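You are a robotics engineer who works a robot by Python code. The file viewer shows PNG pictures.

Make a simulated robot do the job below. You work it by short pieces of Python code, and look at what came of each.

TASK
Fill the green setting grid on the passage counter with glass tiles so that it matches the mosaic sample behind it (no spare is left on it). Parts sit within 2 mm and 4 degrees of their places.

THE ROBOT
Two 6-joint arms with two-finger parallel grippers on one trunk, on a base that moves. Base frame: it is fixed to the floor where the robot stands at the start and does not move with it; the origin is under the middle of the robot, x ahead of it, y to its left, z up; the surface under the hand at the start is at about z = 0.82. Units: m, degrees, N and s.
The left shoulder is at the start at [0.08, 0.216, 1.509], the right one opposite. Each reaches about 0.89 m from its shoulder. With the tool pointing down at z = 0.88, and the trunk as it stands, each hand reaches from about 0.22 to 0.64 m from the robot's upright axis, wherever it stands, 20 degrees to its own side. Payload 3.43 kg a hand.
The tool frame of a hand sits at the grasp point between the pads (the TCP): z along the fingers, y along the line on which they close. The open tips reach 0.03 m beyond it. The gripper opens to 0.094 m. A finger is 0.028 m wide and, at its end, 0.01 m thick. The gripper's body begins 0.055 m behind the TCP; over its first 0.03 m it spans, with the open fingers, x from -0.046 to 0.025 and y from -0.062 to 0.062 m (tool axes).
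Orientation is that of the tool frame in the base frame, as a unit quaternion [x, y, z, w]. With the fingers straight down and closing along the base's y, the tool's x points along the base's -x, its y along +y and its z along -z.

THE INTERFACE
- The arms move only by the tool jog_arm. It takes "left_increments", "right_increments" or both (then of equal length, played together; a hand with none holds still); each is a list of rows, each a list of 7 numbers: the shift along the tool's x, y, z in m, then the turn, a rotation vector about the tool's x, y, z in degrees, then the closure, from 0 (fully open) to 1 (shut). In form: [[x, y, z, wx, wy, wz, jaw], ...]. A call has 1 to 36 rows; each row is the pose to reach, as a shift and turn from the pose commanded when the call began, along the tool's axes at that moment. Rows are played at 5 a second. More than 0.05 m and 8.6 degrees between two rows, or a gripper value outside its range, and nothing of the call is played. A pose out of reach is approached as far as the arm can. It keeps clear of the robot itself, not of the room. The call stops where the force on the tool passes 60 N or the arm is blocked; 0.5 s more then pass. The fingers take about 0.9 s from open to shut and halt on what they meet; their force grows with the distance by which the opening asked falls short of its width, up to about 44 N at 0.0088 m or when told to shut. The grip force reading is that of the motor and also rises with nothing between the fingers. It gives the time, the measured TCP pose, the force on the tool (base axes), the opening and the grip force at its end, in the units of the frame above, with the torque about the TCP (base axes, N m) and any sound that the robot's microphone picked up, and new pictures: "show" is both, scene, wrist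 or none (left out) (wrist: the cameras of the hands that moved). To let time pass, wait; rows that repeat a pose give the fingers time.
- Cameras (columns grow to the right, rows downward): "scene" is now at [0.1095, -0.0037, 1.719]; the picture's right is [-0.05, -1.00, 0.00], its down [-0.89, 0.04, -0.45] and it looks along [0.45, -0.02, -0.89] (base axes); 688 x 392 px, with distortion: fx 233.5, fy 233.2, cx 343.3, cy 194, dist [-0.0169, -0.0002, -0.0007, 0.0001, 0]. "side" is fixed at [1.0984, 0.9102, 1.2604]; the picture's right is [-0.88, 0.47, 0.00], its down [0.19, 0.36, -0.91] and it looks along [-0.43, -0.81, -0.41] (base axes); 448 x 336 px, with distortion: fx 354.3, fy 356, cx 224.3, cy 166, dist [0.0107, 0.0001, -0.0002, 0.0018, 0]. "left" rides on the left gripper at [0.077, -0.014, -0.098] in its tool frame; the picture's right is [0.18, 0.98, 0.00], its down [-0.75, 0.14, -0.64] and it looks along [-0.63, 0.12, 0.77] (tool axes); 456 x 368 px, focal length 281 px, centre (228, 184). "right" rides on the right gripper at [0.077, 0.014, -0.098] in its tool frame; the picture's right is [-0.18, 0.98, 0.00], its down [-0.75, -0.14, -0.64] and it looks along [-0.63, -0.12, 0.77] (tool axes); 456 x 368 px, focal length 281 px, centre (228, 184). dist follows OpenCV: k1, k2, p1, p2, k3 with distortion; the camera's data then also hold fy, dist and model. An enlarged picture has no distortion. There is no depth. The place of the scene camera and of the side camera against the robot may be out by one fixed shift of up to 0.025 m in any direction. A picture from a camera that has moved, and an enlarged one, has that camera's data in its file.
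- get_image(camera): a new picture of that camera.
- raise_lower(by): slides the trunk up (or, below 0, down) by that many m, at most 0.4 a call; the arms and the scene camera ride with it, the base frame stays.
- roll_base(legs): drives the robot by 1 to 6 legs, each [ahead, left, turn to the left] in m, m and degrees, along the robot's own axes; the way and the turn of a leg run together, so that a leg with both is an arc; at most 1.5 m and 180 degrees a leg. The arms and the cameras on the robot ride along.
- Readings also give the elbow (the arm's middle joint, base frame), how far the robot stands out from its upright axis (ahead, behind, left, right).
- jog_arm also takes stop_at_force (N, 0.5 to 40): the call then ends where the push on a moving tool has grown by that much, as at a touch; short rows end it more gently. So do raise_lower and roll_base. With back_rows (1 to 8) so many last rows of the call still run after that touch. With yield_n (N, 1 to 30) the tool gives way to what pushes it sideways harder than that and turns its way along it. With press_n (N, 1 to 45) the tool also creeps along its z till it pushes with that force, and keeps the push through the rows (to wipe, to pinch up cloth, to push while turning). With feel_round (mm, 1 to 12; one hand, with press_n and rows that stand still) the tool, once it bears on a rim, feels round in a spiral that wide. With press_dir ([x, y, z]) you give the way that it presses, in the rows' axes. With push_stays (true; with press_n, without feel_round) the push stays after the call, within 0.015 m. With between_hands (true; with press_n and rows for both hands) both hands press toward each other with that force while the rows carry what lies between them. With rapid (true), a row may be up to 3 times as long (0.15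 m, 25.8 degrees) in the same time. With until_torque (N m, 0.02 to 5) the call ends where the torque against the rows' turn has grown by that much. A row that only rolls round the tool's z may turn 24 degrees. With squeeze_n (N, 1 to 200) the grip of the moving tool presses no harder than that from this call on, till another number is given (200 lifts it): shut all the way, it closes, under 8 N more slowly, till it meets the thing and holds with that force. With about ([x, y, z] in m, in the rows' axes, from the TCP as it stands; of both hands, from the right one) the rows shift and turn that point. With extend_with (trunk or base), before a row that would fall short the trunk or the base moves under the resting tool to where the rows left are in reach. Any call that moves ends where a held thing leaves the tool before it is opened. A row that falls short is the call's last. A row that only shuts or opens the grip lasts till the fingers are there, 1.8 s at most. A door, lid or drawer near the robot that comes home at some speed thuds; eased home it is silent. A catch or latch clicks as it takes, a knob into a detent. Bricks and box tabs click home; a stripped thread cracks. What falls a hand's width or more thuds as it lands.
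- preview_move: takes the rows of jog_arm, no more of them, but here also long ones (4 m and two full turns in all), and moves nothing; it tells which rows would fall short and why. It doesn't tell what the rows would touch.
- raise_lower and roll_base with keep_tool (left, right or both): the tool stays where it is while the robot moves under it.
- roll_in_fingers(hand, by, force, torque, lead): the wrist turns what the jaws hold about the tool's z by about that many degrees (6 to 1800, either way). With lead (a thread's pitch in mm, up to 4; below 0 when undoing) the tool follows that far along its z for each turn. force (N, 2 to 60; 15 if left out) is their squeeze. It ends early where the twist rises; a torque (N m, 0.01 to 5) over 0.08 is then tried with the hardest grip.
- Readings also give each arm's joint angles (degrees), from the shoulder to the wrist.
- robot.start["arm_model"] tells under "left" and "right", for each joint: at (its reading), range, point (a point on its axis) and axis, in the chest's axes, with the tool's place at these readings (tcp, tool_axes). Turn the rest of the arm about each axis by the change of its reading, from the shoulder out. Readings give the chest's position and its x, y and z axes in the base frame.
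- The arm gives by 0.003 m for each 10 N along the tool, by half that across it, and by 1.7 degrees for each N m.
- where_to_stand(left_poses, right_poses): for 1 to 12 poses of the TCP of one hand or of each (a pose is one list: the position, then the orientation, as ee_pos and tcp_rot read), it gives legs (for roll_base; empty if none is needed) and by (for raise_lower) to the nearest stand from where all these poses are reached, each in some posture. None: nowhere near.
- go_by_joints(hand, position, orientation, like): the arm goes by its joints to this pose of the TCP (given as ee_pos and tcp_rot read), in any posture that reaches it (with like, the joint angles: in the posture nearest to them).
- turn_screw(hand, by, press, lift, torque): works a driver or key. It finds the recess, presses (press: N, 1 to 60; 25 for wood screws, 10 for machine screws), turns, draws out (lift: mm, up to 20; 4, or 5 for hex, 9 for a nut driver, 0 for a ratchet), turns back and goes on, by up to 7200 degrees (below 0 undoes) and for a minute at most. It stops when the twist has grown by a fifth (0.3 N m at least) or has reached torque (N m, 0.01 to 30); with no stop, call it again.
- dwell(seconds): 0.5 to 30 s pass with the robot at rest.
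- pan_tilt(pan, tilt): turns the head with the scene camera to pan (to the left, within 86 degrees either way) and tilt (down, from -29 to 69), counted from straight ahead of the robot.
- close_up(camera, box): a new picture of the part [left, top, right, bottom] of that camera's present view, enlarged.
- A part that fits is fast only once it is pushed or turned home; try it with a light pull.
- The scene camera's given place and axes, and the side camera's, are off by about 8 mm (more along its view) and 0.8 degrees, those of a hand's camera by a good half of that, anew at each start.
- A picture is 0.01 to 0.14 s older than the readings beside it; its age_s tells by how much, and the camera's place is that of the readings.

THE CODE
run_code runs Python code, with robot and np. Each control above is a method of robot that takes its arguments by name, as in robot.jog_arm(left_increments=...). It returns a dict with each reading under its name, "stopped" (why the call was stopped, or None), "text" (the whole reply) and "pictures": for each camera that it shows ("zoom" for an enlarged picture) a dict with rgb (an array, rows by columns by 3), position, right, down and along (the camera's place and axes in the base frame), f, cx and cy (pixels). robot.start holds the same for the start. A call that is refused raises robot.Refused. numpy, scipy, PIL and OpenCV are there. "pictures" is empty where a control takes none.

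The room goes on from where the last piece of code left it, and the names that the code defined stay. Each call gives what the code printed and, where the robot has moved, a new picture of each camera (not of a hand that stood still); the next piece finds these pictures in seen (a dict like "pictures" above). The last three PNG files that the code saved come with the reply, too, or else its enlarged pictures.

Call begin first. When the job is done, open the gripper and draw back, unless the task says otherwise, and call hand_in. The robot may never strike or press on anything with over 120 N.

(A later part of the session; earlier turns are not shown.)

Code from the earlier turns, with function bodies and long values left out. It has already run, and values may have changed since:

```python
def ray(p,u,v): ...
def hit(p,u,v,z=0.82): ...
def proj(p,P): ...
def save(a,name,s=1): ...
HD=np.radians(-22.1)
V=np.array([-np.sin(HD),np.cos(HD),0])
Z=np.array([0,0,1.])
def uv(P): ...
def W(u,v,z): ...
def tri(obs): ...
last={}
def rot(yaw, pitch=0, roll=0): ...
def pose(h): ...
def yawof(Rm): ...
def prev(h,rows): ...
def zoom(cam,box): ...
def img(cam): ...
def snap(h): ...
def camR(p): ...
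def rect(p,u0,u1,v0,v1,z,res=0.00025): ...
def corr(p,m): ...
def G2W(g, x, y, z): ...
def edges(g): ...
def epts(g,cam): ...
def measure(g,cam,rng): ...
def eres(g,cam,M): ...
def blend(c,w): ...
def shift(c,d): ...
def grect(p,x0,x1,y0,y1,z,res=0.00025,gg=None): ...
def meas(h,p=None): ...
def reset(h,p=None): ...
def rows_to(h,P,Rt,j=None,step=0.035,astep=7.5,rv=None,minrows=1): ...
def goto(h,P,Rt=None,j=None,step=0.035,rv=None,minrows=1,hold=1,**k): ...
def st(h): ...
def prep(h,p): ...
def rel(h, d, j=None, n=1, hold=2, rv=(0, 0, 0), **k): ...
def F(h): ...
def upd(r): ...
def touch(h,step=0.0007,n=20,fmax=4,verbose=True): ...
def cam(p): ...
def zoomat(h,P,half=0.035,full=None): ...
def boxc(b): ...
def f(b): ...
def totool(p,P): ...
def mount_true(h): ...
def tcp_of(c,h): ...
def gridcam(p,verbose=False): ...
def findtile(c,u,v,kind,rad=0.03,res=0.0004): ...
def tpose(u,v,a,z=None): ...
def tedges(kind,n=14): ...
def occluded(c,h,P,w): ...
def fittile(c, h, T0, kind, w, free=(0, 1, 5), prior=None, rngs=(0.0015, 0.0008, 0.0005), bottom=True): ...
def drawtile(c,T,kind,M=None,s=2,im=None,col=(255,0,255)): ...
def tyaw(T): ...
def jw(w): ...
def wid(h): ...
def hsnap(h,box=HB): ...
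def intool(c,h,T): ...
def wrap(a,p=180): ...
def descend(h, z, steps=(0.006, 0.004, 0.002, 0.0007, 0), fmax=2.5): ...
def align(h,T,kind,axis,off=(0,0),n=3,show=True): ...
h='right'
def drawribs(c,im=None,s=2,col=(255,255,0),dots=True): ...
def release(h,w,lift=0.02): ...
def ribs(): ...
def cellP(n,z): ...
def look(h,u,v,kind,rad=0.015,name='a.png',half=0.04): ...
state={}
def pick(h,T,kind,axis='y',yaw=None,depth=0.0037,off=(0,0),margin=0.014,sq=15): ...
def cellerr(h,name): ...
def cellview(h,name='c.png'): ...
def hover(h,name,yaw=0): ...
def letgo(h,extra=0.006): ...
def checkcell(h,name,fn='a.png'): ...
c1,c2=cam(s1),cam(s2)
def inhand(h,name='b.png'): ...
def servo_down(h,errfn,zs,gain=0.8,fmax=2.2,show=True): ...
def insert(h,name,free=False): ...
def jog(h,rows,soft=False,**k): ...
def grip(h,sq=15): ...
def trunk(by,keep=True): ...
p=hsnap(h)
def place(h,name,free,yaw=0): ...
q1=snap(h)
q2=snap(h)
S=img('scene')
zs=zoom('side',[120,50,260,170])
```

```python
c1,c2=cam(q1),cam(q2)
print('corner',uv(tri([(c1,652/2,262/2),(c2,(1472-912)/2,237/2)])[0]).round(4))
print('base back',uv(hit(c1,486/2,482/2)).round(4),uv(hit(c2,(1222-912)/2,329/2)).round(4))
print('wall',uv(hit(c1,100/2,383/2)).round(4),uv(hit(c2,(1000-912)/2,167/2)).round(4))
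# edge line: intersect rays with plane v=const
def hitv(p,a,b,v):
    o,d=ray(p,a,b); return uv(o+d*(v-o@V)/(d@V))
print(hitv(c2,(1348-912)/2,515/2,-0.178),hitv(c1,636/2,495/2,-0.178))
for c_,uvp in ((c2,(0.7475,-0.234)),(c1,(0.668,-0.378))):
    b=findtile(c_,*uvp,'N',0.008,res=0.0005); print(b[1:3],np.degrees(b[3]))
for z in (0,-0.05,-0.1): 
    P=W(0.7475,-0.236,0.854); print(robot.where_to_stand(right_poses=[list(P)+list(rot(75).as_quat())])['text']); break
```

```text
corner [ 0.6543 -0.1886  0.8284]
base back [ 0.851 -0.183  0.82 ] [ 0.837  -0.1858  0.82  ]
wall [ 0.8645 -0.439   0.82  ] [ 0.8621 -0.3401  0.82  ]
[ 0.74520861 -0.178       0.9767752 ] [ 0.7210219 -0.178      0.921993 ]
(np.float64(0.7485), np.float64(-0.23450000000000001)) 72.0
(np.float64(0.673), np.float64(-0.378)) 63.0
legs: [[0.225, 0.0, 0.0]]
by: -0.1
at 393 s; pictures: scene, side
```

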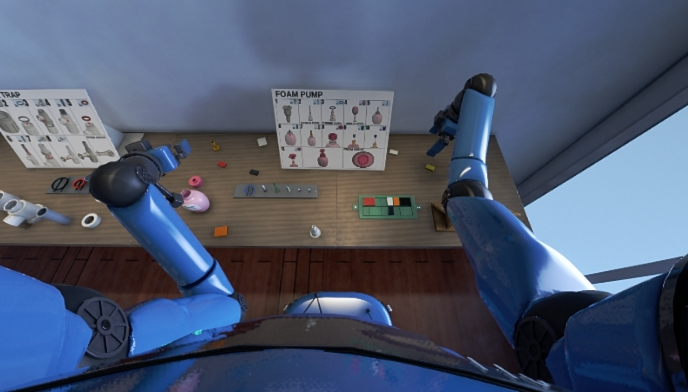

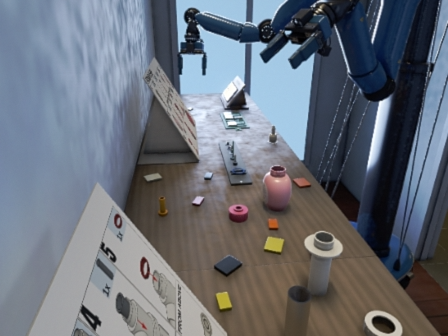

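```python
def base(): 
    x,y,a=last['robot x, y, heading']; return np.r_[uv([x,y,0])[:2],a-np.degrees(HD)]
def drive(u,v,**k):
    b=base(); d=np.array([u,v])-b[:2]; a=np.radians(b[2])
    leg=[d[0]*np.cos(a)+d[1]*np.sin(a),-d[0]*np.sin(a)+d[1]*np.cos(a),0]
    r=upd(robot.roll_base(legs=[[float(x) for x in leg]],**k)); reset('right'); reset('left')
    print('base',base().round(3),r['stopped'],last['stands out']); st('right')
    if r['stopped']: print(r['text']); raise RuntimeError('drive stopped')
    return r
goto(h,W(0.60,-0.34,0.97),rot(60))
drive(0.06,0.0)
goto(h,W(0.665,-0.372,0.93),rot(63))
trunk(-0.09)
Ty=look(h,0.673,-0.378,'N',0.008,name='c.png')
pick(h,Ty,'N',yaw=63,depth=0.0033)
```

```text
base [ 0.057 -0.001  0.1  ] None [0.657, 0.4, 0.486, 0.426]
right cmd [ 0.6555 -0.3412  0.9698] yaw 59.8 tilt [0. 0.] meas-cmd [0. 0. 0.] w 0.0942 gf 0.2 F [-0.4, 0.6, -0.7] J [13.6, 31.1, 75.4, 0.0, -106.5, -73.3]
trunk [-0.653, 0.187] None chest [ 0.059 -0.002  1.323]
right cmd [ 0.6675 -0.3742  0.9299] yaw 62.8 tilt [-0.3  0.2] meas-cmd [0. 0. 0.] w 0.0942 gf 0.1 F [-0.5, 0.5, 0.2] J [16.6, 35.9, 76.0, 0.0, -112.2, -79.3]
tile [ 0.6722 -0.3778  0.828 ] yaw 63.8 score 1.86 n 70 rms 0.16
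  z 0.8574 est 0.8573 err [-0.19 -0.46] yaw 0.19 F [ 0.2  0.3 -0.1]
  z 0.8570 est 0.8565 err [-0.4  -0.43] yaw 0.07 F [ 0.  -0.2 -0.2]
  z 0.8540 est 0.8543 err [ 0.2 -0.7] yaw 0.00 F [ 0.2  0.1 -0.3]
top in tool z: by readings 26.3, by size 26.1
in hand [ 0.01  0.   26.29] was [ 0.39  0.   26.29] n 23 rms 0.13 w 0.0192 gf 12.7
at 411 s; pictures: scene, right, left, side, c.png, a.png, b.png
```

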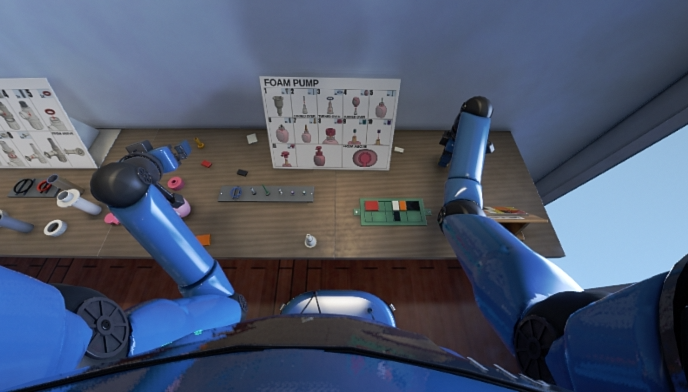

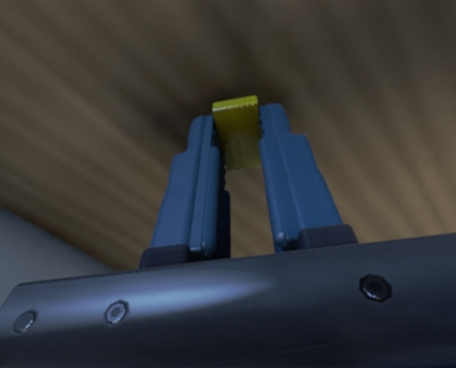

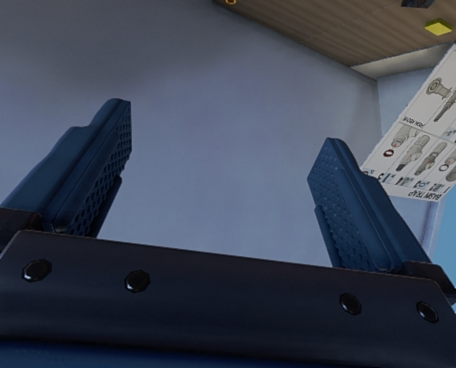

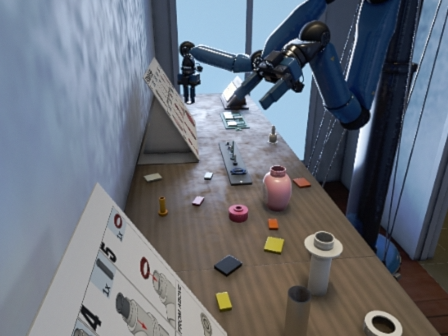

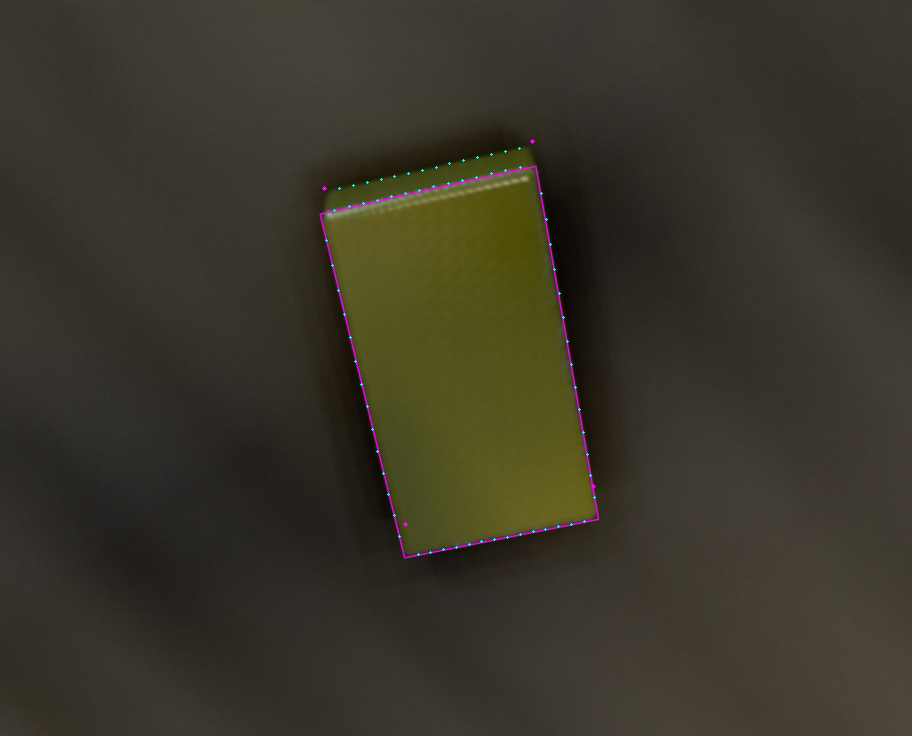

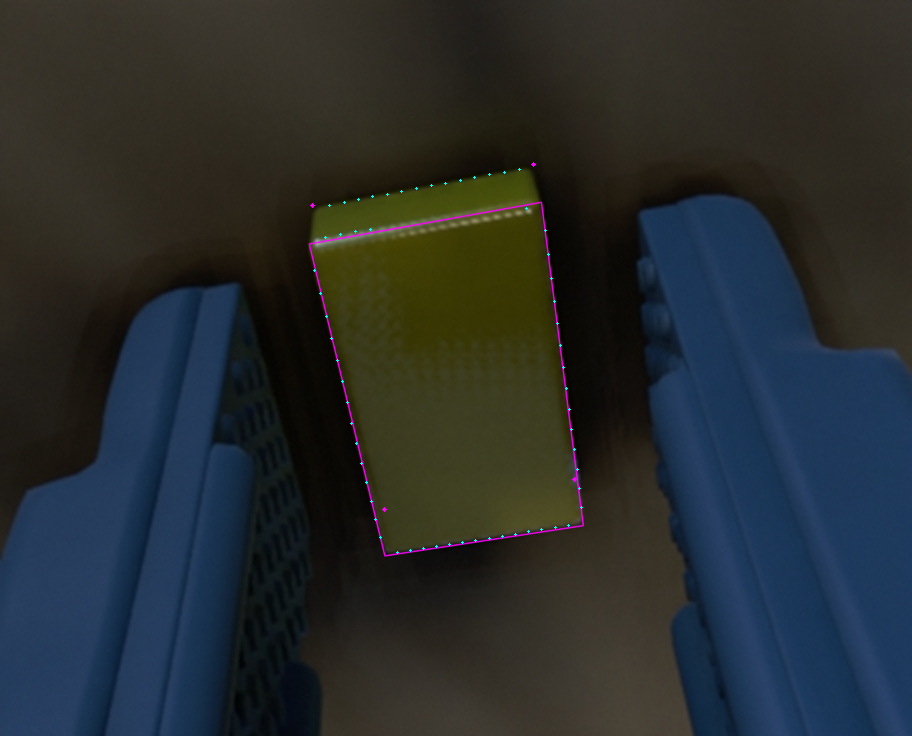

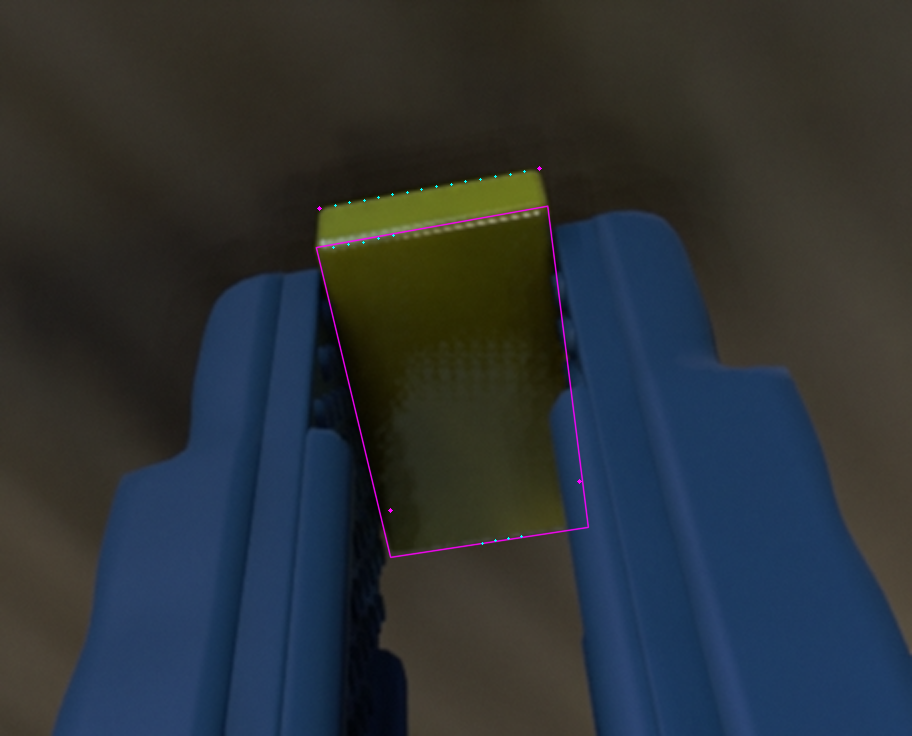

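```python
print(uv(last['right_elbow']),uv(last['left_elbow']))
trunk(0.15,keep=False)
goto(h,W(0.56,-0.22,0.96),rot(10)); goto(h,W(0.48,-0.11,0.91),rot(0)); st(h)
place(h,'N1',True)
```

```text
[ 0.36785893 -0.28342626  1.048     ] [0.17905569 0.23762363 0.9612    ]
trunk [-0.803, 0.037] None chest [ 0.06  -0.002  1.471]
right cmd [ 0.672  -0.3771  1.0314] yaw 63.6 tilt [-0.2 -0.2] meas-cmd [0. 0. 0.] w 0.0192 gf 13.1 F [0.0, 0.1, -0.1] J [16.7, 35.1, 69.1, -0.2, -104.2, -80.2]
off by [4.  1.3 1.5]
right cmd [ 0.4796 -0.1092  0.91  ] yaw 0.0 tilt [0.1 0.1] meas-cmd [-0.8  2.  -0.3] w 0.0192 gf 13.4 F [0.2, -0.3, -1.1] J [-17.8, -0.3, 98.2, 0.1, -97.4, 17.9]
  z 0.8722 est 0.8723 err [-0.58 -0.19] yaw 0.40 F [ 0.2  0.  -0.3]
  z 0.8709 est 0.8709 err [-0.77 -0.2 ] yaw -0.13 F [ 0.2  0.2 -0.4]
  z 0.8696 est 0.8695 err [ 0.12 -0.28] yaw -0.11 F [ 0.3 -0.3 -0.6]
  z 0.8660 est 0.8661 err [-0.14  0.69] yaw -0.15 F [-0.1  0.  -0.3]
  z 0.8653 est 0.8653 err [-0.31  0.66] yaw -0.15 F [ 0.4 -0.1 -0.3]
  z 0.8640 est 0.8641 err [-0.58 -0.46] yaw -0.13 F [ 0.2 -0.1 -0.2]
expected stop at TCP z 0.8595
  z 0.8599 bottom 0.8256 err [-0.36  0.58] F [-0.9 -0.3  3.5]
N1 off [ 0.51 -0.75  0.  ] yaw 0.31 n 56 rms 0.15
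at 440 s; pictures: scene, right, left, side, c.png, a.png
```

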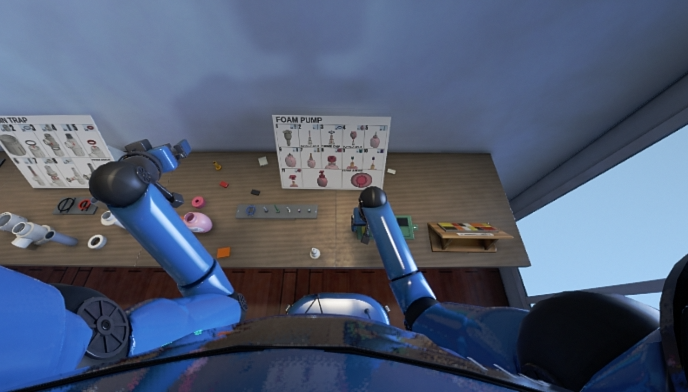

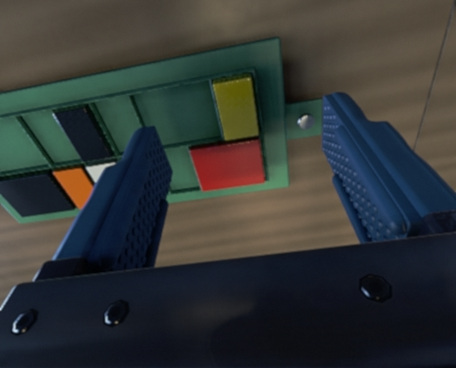

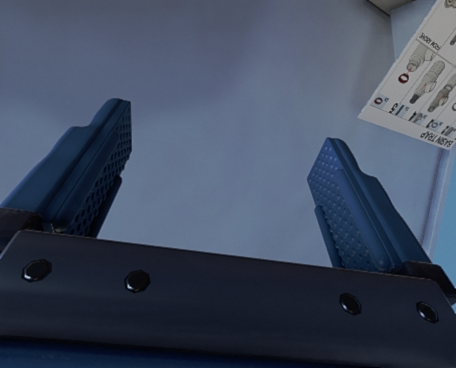

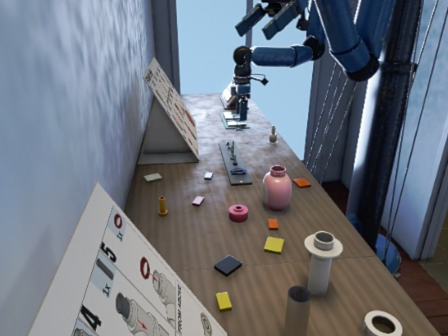

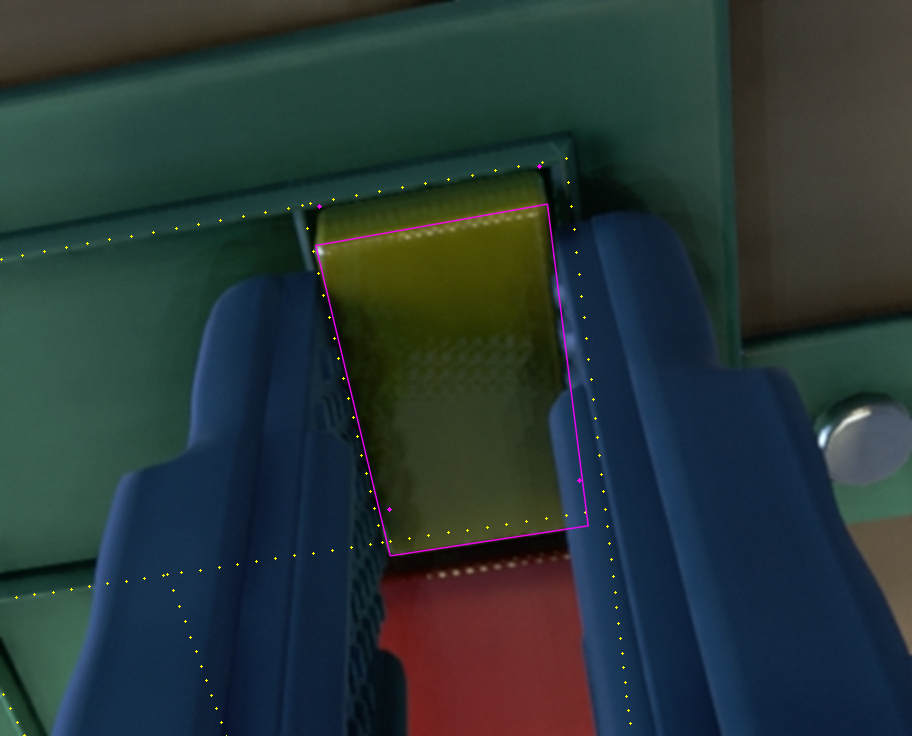

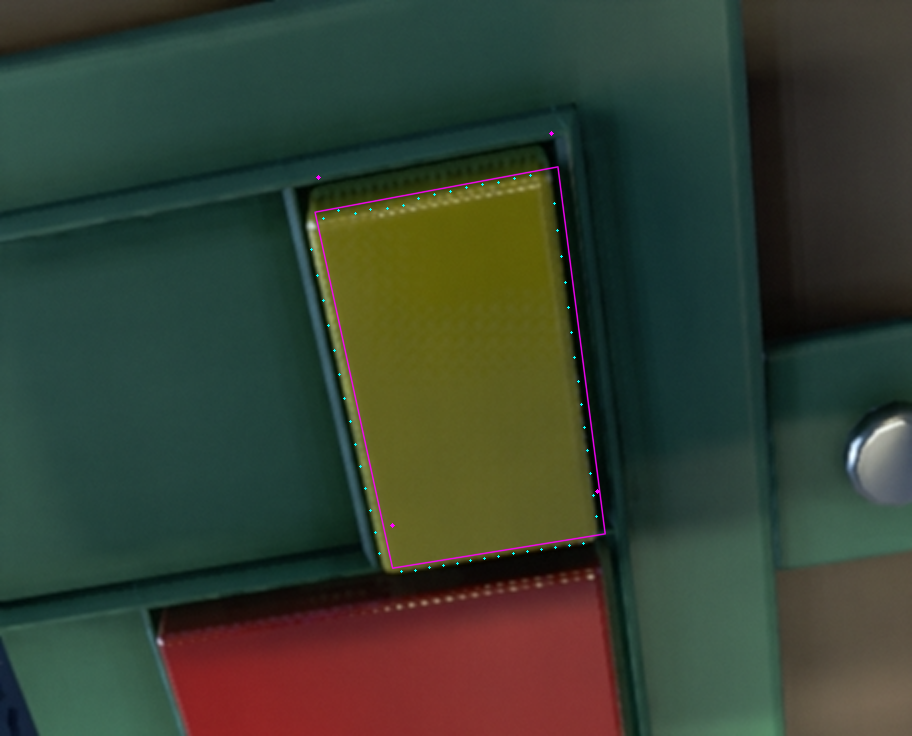

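```python
goto(h,W(0.52,-0.20,0.96),rot(10),j=jw(0.036))
goto(h,W(0.63,-0.32,1.07),rot(72,-15)); st(h)
trunk(-0.15,keep=False)
dirv=W(np.cos(np.radians(72)),np.sin(np.radians(72)),0)
Pw=W(0.7485,-0.2345,0)
goto(h,Pw-0.06*dirv+0.905*Z,rot(72,-15)); st(h)
goto(h,Pw-0.025*dirv+0.89*Z,rot(72,-15),step=0.015); st(h)
Tw=look(h,0.7485,-0.2345,'N',0.008)
print(uv(last['right_elbow']))
zs=zoom('scene',[350,70,490,180]); save(zs['rgb'],'b.png',1.5)
```

```text
right cmd [ 0.6303 -0.3201  1.0701] yaw 72.0 tilt [ 4.6 14.1] meas-cmd [ 2.2 -0.9  0.8] w 0.0359 gf 0.0 F [-0.3, -0.1, -0.5] J [18.1, 26.8, 89.0, 16.6, -114.6, -83.2]
trunk [-0.653, 0.187] None chest [ 0.06  -0.003  1.321]
right cmd [ 0.6314 -0.32    0.9207] yaw 72.2 tilt [ 5.  14.1] meas-cmd [0. 0. 0.] w 0.0359 gf 0.1 F [-0.3, 0.0, 0.8] J [18.0, 26.8, 89.0, 16.6, -114.5, -83.1]
right cmd [ 0.7297 -0.2929  0.9053] yaw 72.1 tilt [ 4.4 14.2] meas-cmd [-1.2 -0.7  0.5] w 0.0359 gf 0.1 F [-0.3, -0.1, 0.7] J [12.5, 42.1, 59.4, 15.1, -99.9, -81.7]
right cmd [ 0.7413 -0.2584  0.8896] yaw 72.0 tilt [ 4.5 14.1] meas-cmd [ 0.4 -0.4 -0.8] w 0.0359 gf 0.0 F [0.0, 0.1, -0.5] J [8.9, 43.1, 54.5, 14.9, -95.2, -79.3]
tile [ 0.7487 -0.234   0.828 ] yaw 72.8 score 2.65 n 56 rms 0.09
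[ 0.41283377 -0.26181805  1.0808    ]
at 449 s; pictures: scene, right, left, side, a.png, b.png
```

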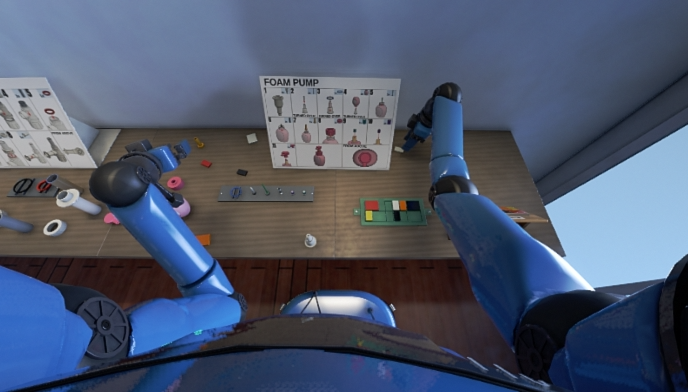

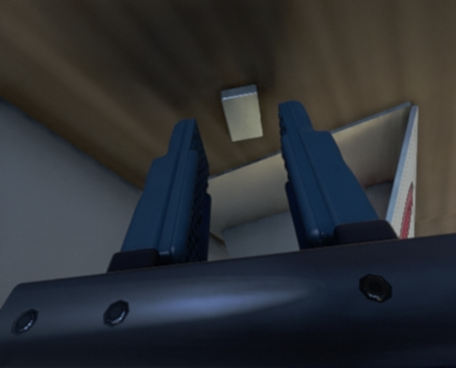

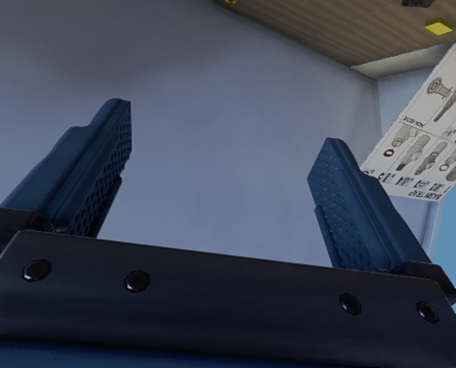

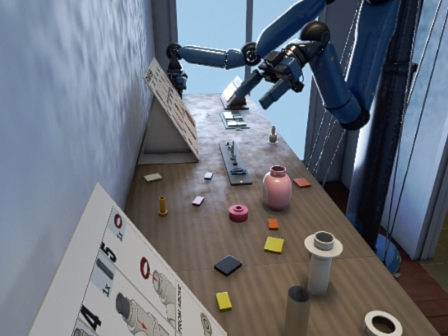

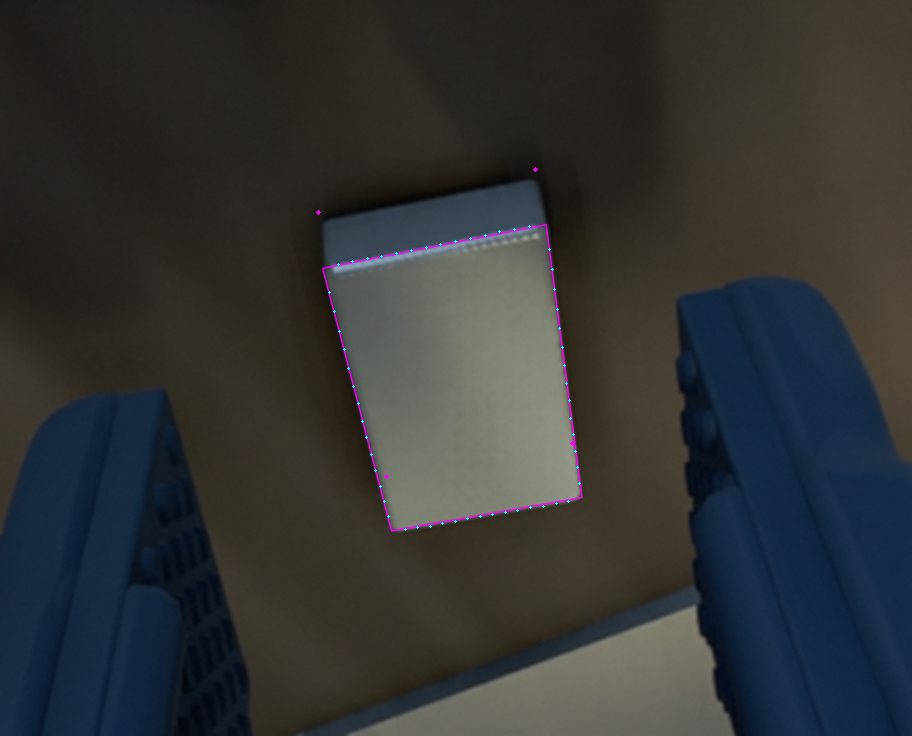

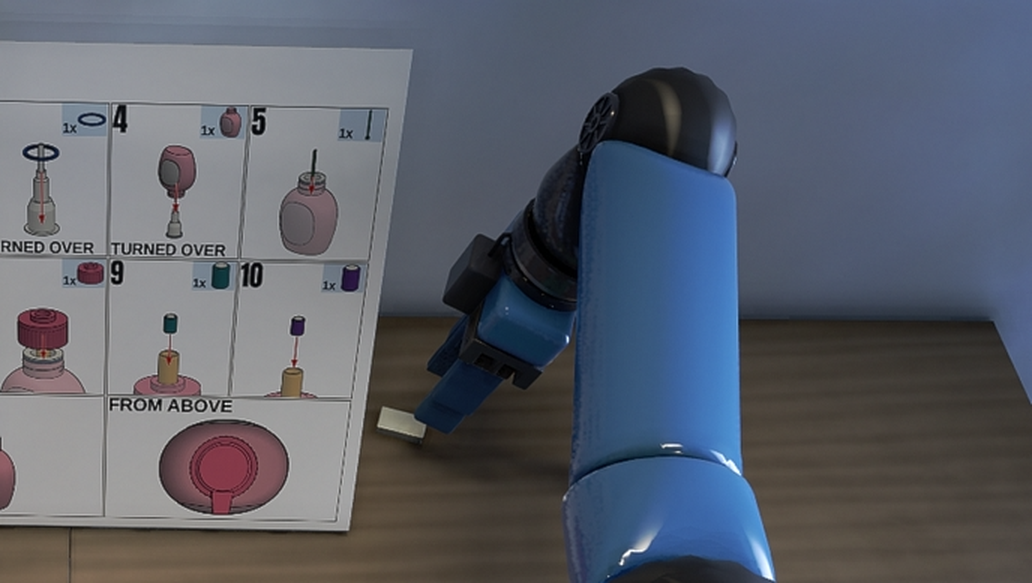

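```python
Rt=rot(tyaw(Tw),-15); tgt=Tw[0]*[1,1,0]-0.008*dirv
goto(h,tgt+0.872*Z,Rt,step=0.01)
s={'T':Tw}
def err():
    p=hsnap(h); c=cam(p); T,M,rms=fittile(c,h,s['T'],'N',wid(h),rngs=(0.002,0.001,0.0005)); s.update(T=T,c=c,M=M)
    Pt,Rt=tcp_of(c,h); return uv(T[0]-0.008*dirv-Pt),0,Pt[2]
e,ey,est=servo_down(h,err,[0.866,0.861,0.858,0.8565,0.8555])
save(drawtile(s['c'],s['T'],'N',s['M']),'a.png')
grip(h,18); rel(h,(0,0,0.015),n=3); st(h)
save(hsnap(h)['rgb'],'b.png',2)
goto(h,tgt-0.07*dirv+0.88*Z,None,step=0.015); st(h)
goto(h,W(0.625,-0.29,0.875),rot(10,-15),step=0.02); st(h); print(uv(last['right_elbow']))
descend(h,est+0.0005)
release(h,0.036,0.03)
```

```text
z 0.8573 est 0.8576 err [ 0.03 -0.54] yaw 0.00 F [-0.1 -0.  -0.2]
  z 0.8560 est 0.8562 err [-0.19 -0.52] yaw 0.00 F [ 0.1 -0.2 -0.1]
  z 0.8552 est 0.8553 err [-0.57  0.21] yaw 0.00 F [ 0.   0.1 -0.1]
right cmd [ 0.7464 -0.2415  0.8709] yaw 72.7 tilt [ 4.3 14.2] meas-cmd [-1.5 -0.3  0.9] w 0.0191 gf 17.4 F [-0.1, 0.4, 0.6] J [7.3, 43.1, 51.3, 14.8, -91.7, -79.0]
off by [-4.4  0.3  1.7]
right cmd [ 0.7238 -0.3081  0.8803] yaw 72.7 tilt [ 4.3 14.2] meas-cmd [-3.7  0.6  1.9] w 0.0191 gf 17.8 F [-0.5, 0.5, -0.4] J [14.1, 40.3, 58.2, 15.2, -97.4, -84.6]
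right cmd [ 0.625  -0.2899  0.8752] yaw 10.0 tilt [14.6  2.6] meas-cmd [0.  0.6 0.6] w 0.0191 gf 17.4 F [-0.5, -0.3, -0.1] J [10.7, 15.8, 97.8, 5.2, -99.5, -19.1]
[ 0.27174497 -0.24129092  0.9836    ]
at 468 s; pictures: scene, right, side, a.png, b.png
```

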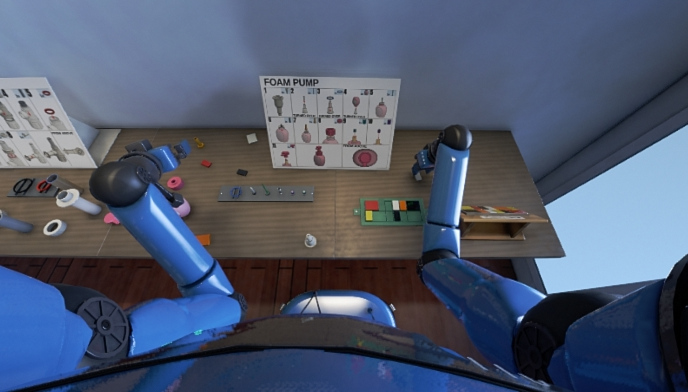

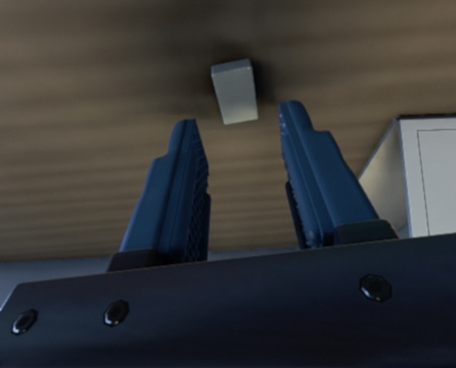

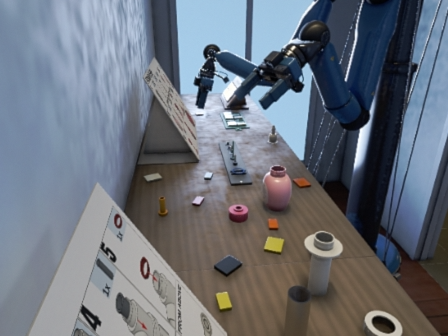

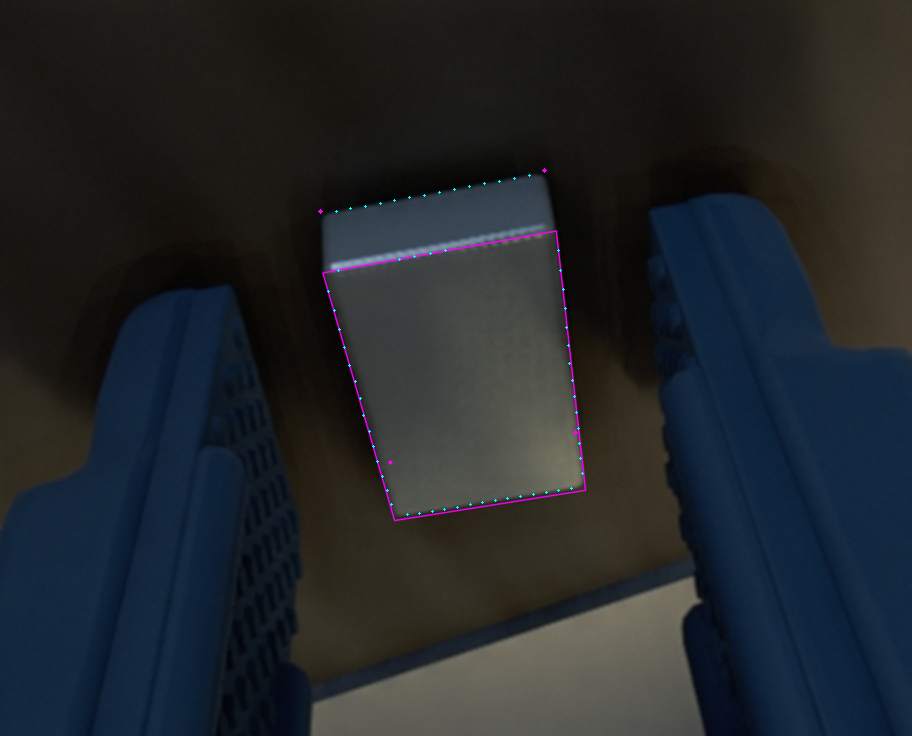

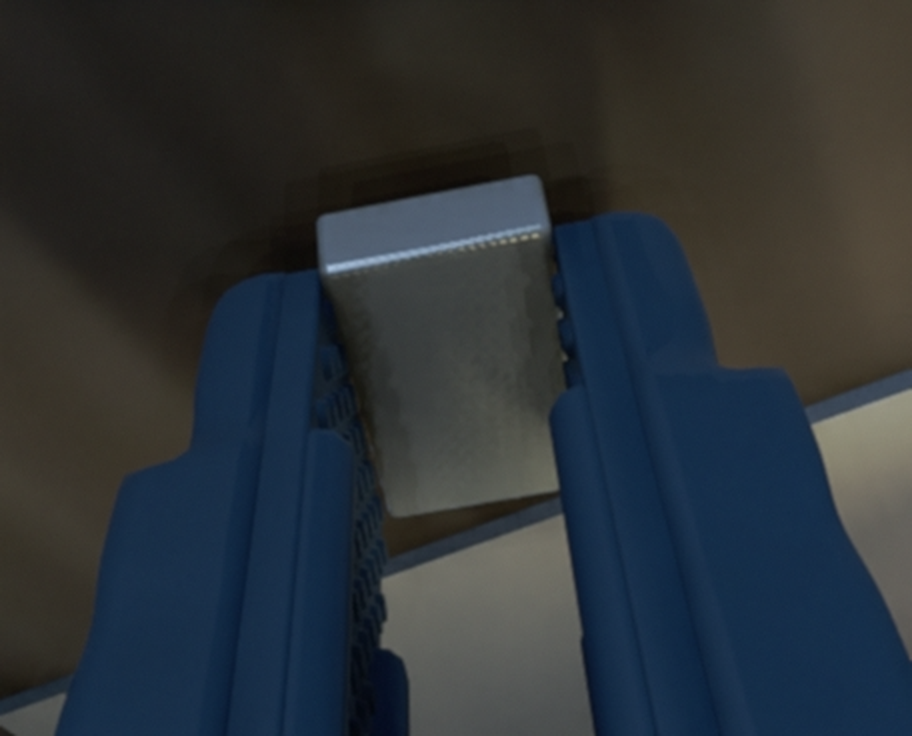

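```python
trunk(0.13,keep=False)
goto(h,W(0.625,-0.288,0.91),rot(10))
Tw=look(h,0.633,-0.2886,'N',0.006)
pick(h,Tw,'N',yaw=10,depth=0.0031)
goto(h,W(0.52,-0.20,0.90),rot(0))
place(h,'N3',False)
```

```text
trunk [-0.783, 0.057] None chest [ 0.06  -0.002  1.45 ]
right cmd [ 0.6239 -0.2902  1.0141] yaw 10.1 tilt [14.5  2.5] meas-cmd [0. 0. 0.] w 0.0361 gf 0.0 F [-0.3, -0.8, -0.1] J [10.6, 16.2, 98.6, 5.2, -100.7, -19.0]
tile [ 0.6332 -0.2876  0.828 ] yaw 10.2 score 1.64 n 70 rms 0.19
  z 0.8570 est 0.8571 err [-0.35 -0.32] yaw 0.09 F [ 0.  -0.6 -0. ]
  z 0.8558 est 0.8558 err [ 0.54 -0.34] yaw 0.09 F [ 0.2 -0.   0.2]
  z 0.8541 est 0.8544 err [-0.93  0.15] yaw 0.07 F [-0.1 -0.1 -0.2]
top in tool z: by readings 26.4, by size 26.6
in hand [-0.36  0.01 26.44] was [ 0.71  0.   26.44] n 28 rms 0.25 w 0.019 gf 12.9
  z 0.8731 est 0.8728 err [-0.    0.53] yaw -0.00 F [-0.3 -0.2 -0.3]
  z 0.8709 est 0.8709 err [-0.17  0.56] yaw -0.01 F [ 0.4  0.  -0.3]
  z 0.8687 est 0.8690 err [0.12 0.58] yaw -0.01 F [ 0.1 -0.6  0. ]
  z 0.8657 est 0.8660 err [0.13 0.48] yaw -0.02 F [-0.2 -0.3  0. ]
  z 0.8653 est 0.8654 err [-0.06 -0.63] yaw -0.01 F [ 0.3 -0.4 -0.2]
  z 0.8641 est 0.8642 err [-0.28 -0.54] yaw -0.02 F [-0.3 -0.1  0.1]
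expected stop at TCP z 0.8629
  z 0.8636 bottom 0.8291 err [0.43 0.39] F [0.5 0.2 2.2]
N3 off [0.46 0.34 0.  ] yaw 0.42 n 56 rms 0.16
at 500 s; pictures: scene, right, left, side, b.png, c.png, a.png
```

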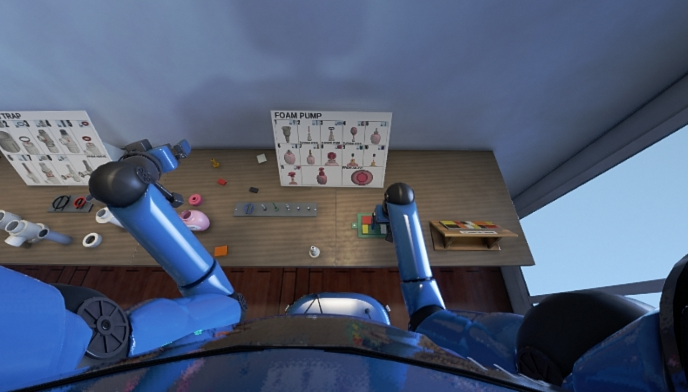

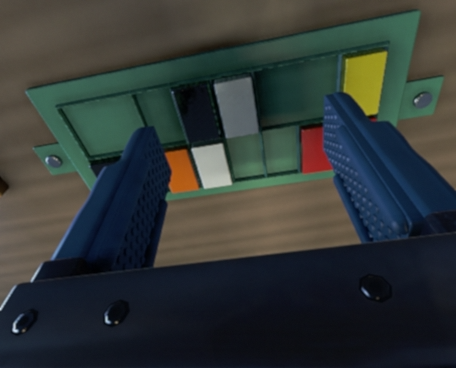

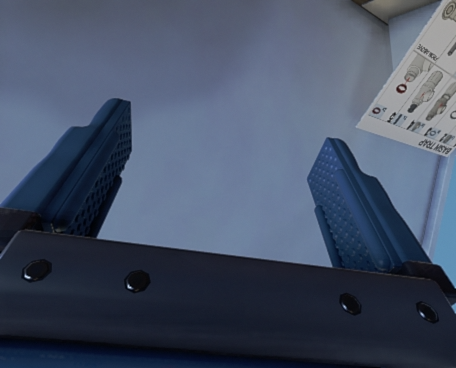

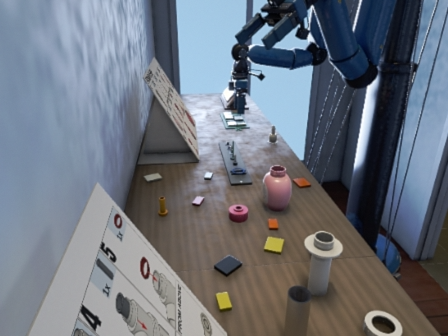

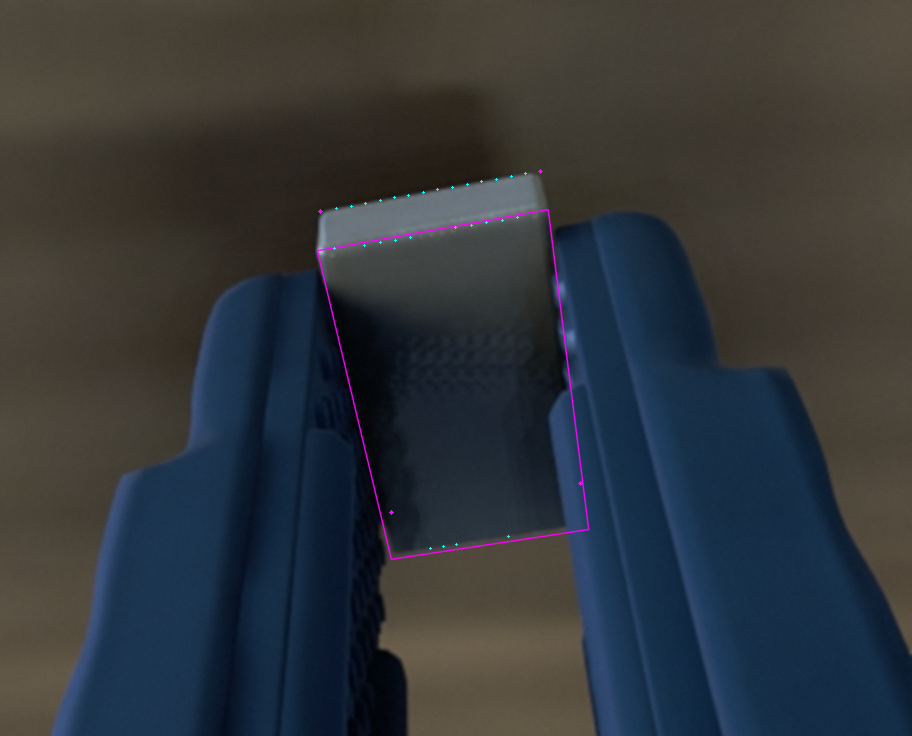

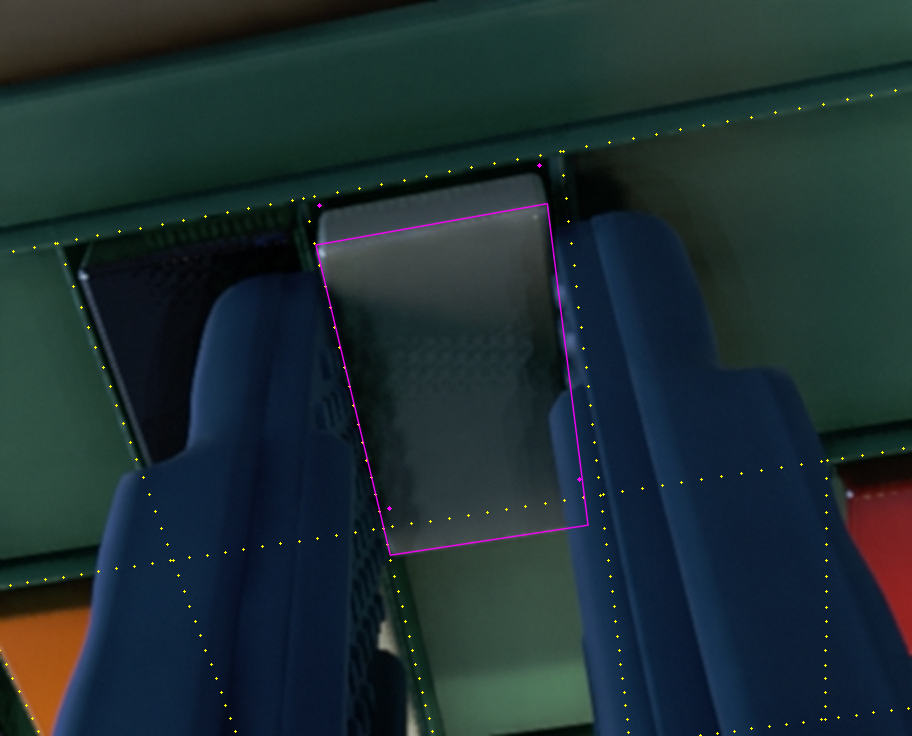

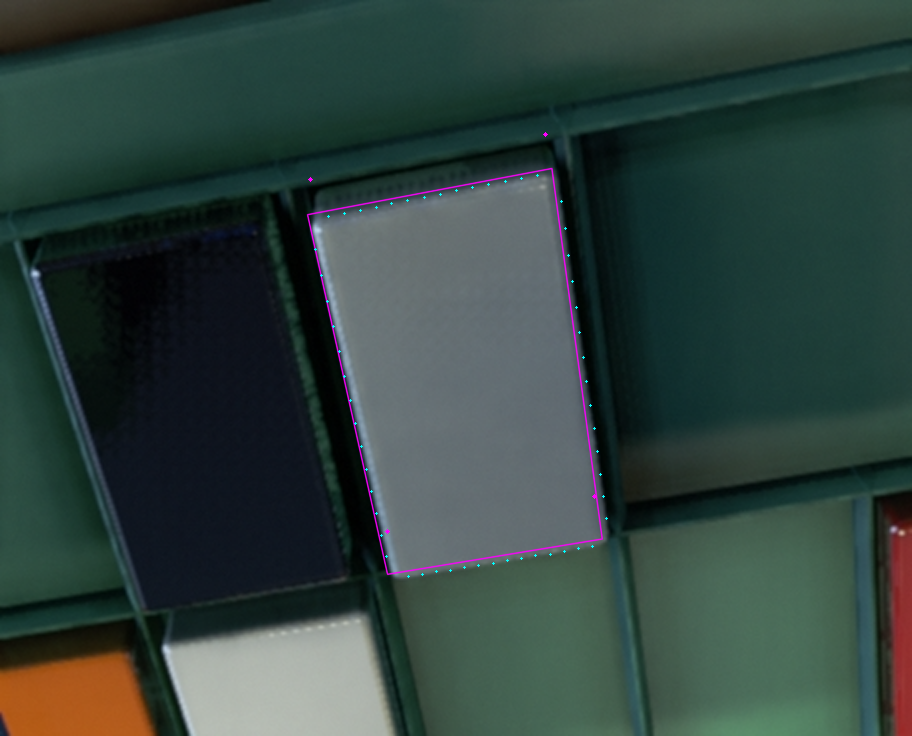

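```python
def inhand(h,name='b.png'):
    s=state[h]; p=hsnap(h); c=cam(p); Pt,Rt=tcp_of(c,h); t0=s['tt']
    T,M,rms=fittile(c,h,(Pt+Rt.apply(t0[0]),Rt*t0[1]),s['kind'],wid(h),free=(0,1),prior=[.002,.002,.0007,.1,.1,.02],rngs=(0.0014,0.0008,0.0005))
    tt=intool(c,h,T); print('in hand',(tt[0]*1000).round(2),'was',(t0[0]*1000).round(2),'n',len(M),'rms %.2f'%rms,'w',wid(h),'gf',last[h+'_gripper_force'])
    if len(M)>15: s['tt']=(np.array([0.85*tt[0][0]+0.15*t0[0][0],0,t0[0][2]]),t0[1])
    if name: save(drawtile(c,T,s['kind'],M),name)
trunk(0.057,keep=False)
goto(h,W(0.53,-0.20,1.01),rot(0)); st(h)
drive(0.055,0.30)
S=img('scene')
a1=zoom('scene',[200,140,370,275]); save(a1['rgb'],'a.png',2)
a2=zoom('side',[130,150,380,336]); save(a2['rgb'],'b.png',2)
```

```text
trunk [-0.84, 0.0] None chest [ 0.059 -0.002  1.507]
right cmd [ 0.471  -0.1732  0.9526] yaw 0.8 tilt [ 0.  -0.2] meas-cmd [0. 0. 0.] w 0.0758 gf 0.1 F [0.2, -0.4, -0.3] J [-7.6, -3.5, 102.6, -0.2, -99.1, 6.8]
right cmd [ 0.5302 -0.2007  1.0104] yaw 0.2 tilt [0.  0.2] meas-cmd [-0.3 -0.7  1.1] w 0.0758 gf 0.1 F [0.7, 0.5, 0.8] J [-2.1, 6.3, 101.7, 0.3, -108.0, 2.0]
base [0.054 0.3   0.5  ] None [0.516, 0.4, 0.483, 0.358]
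right cmd [0.5276 0.101  1.0101] yaw -0.0 tilt [0.2 0.4] meas-cmd [0. 0. 0.] w 0.0758 gf 0.0 F [-0.1, 0.6, 0.4] J [-2.2, 6.3, 101.8, 0.2, -108.0, 2.4]
at 505 s; pictures: scene, right, left, side, a.png, b.png
```

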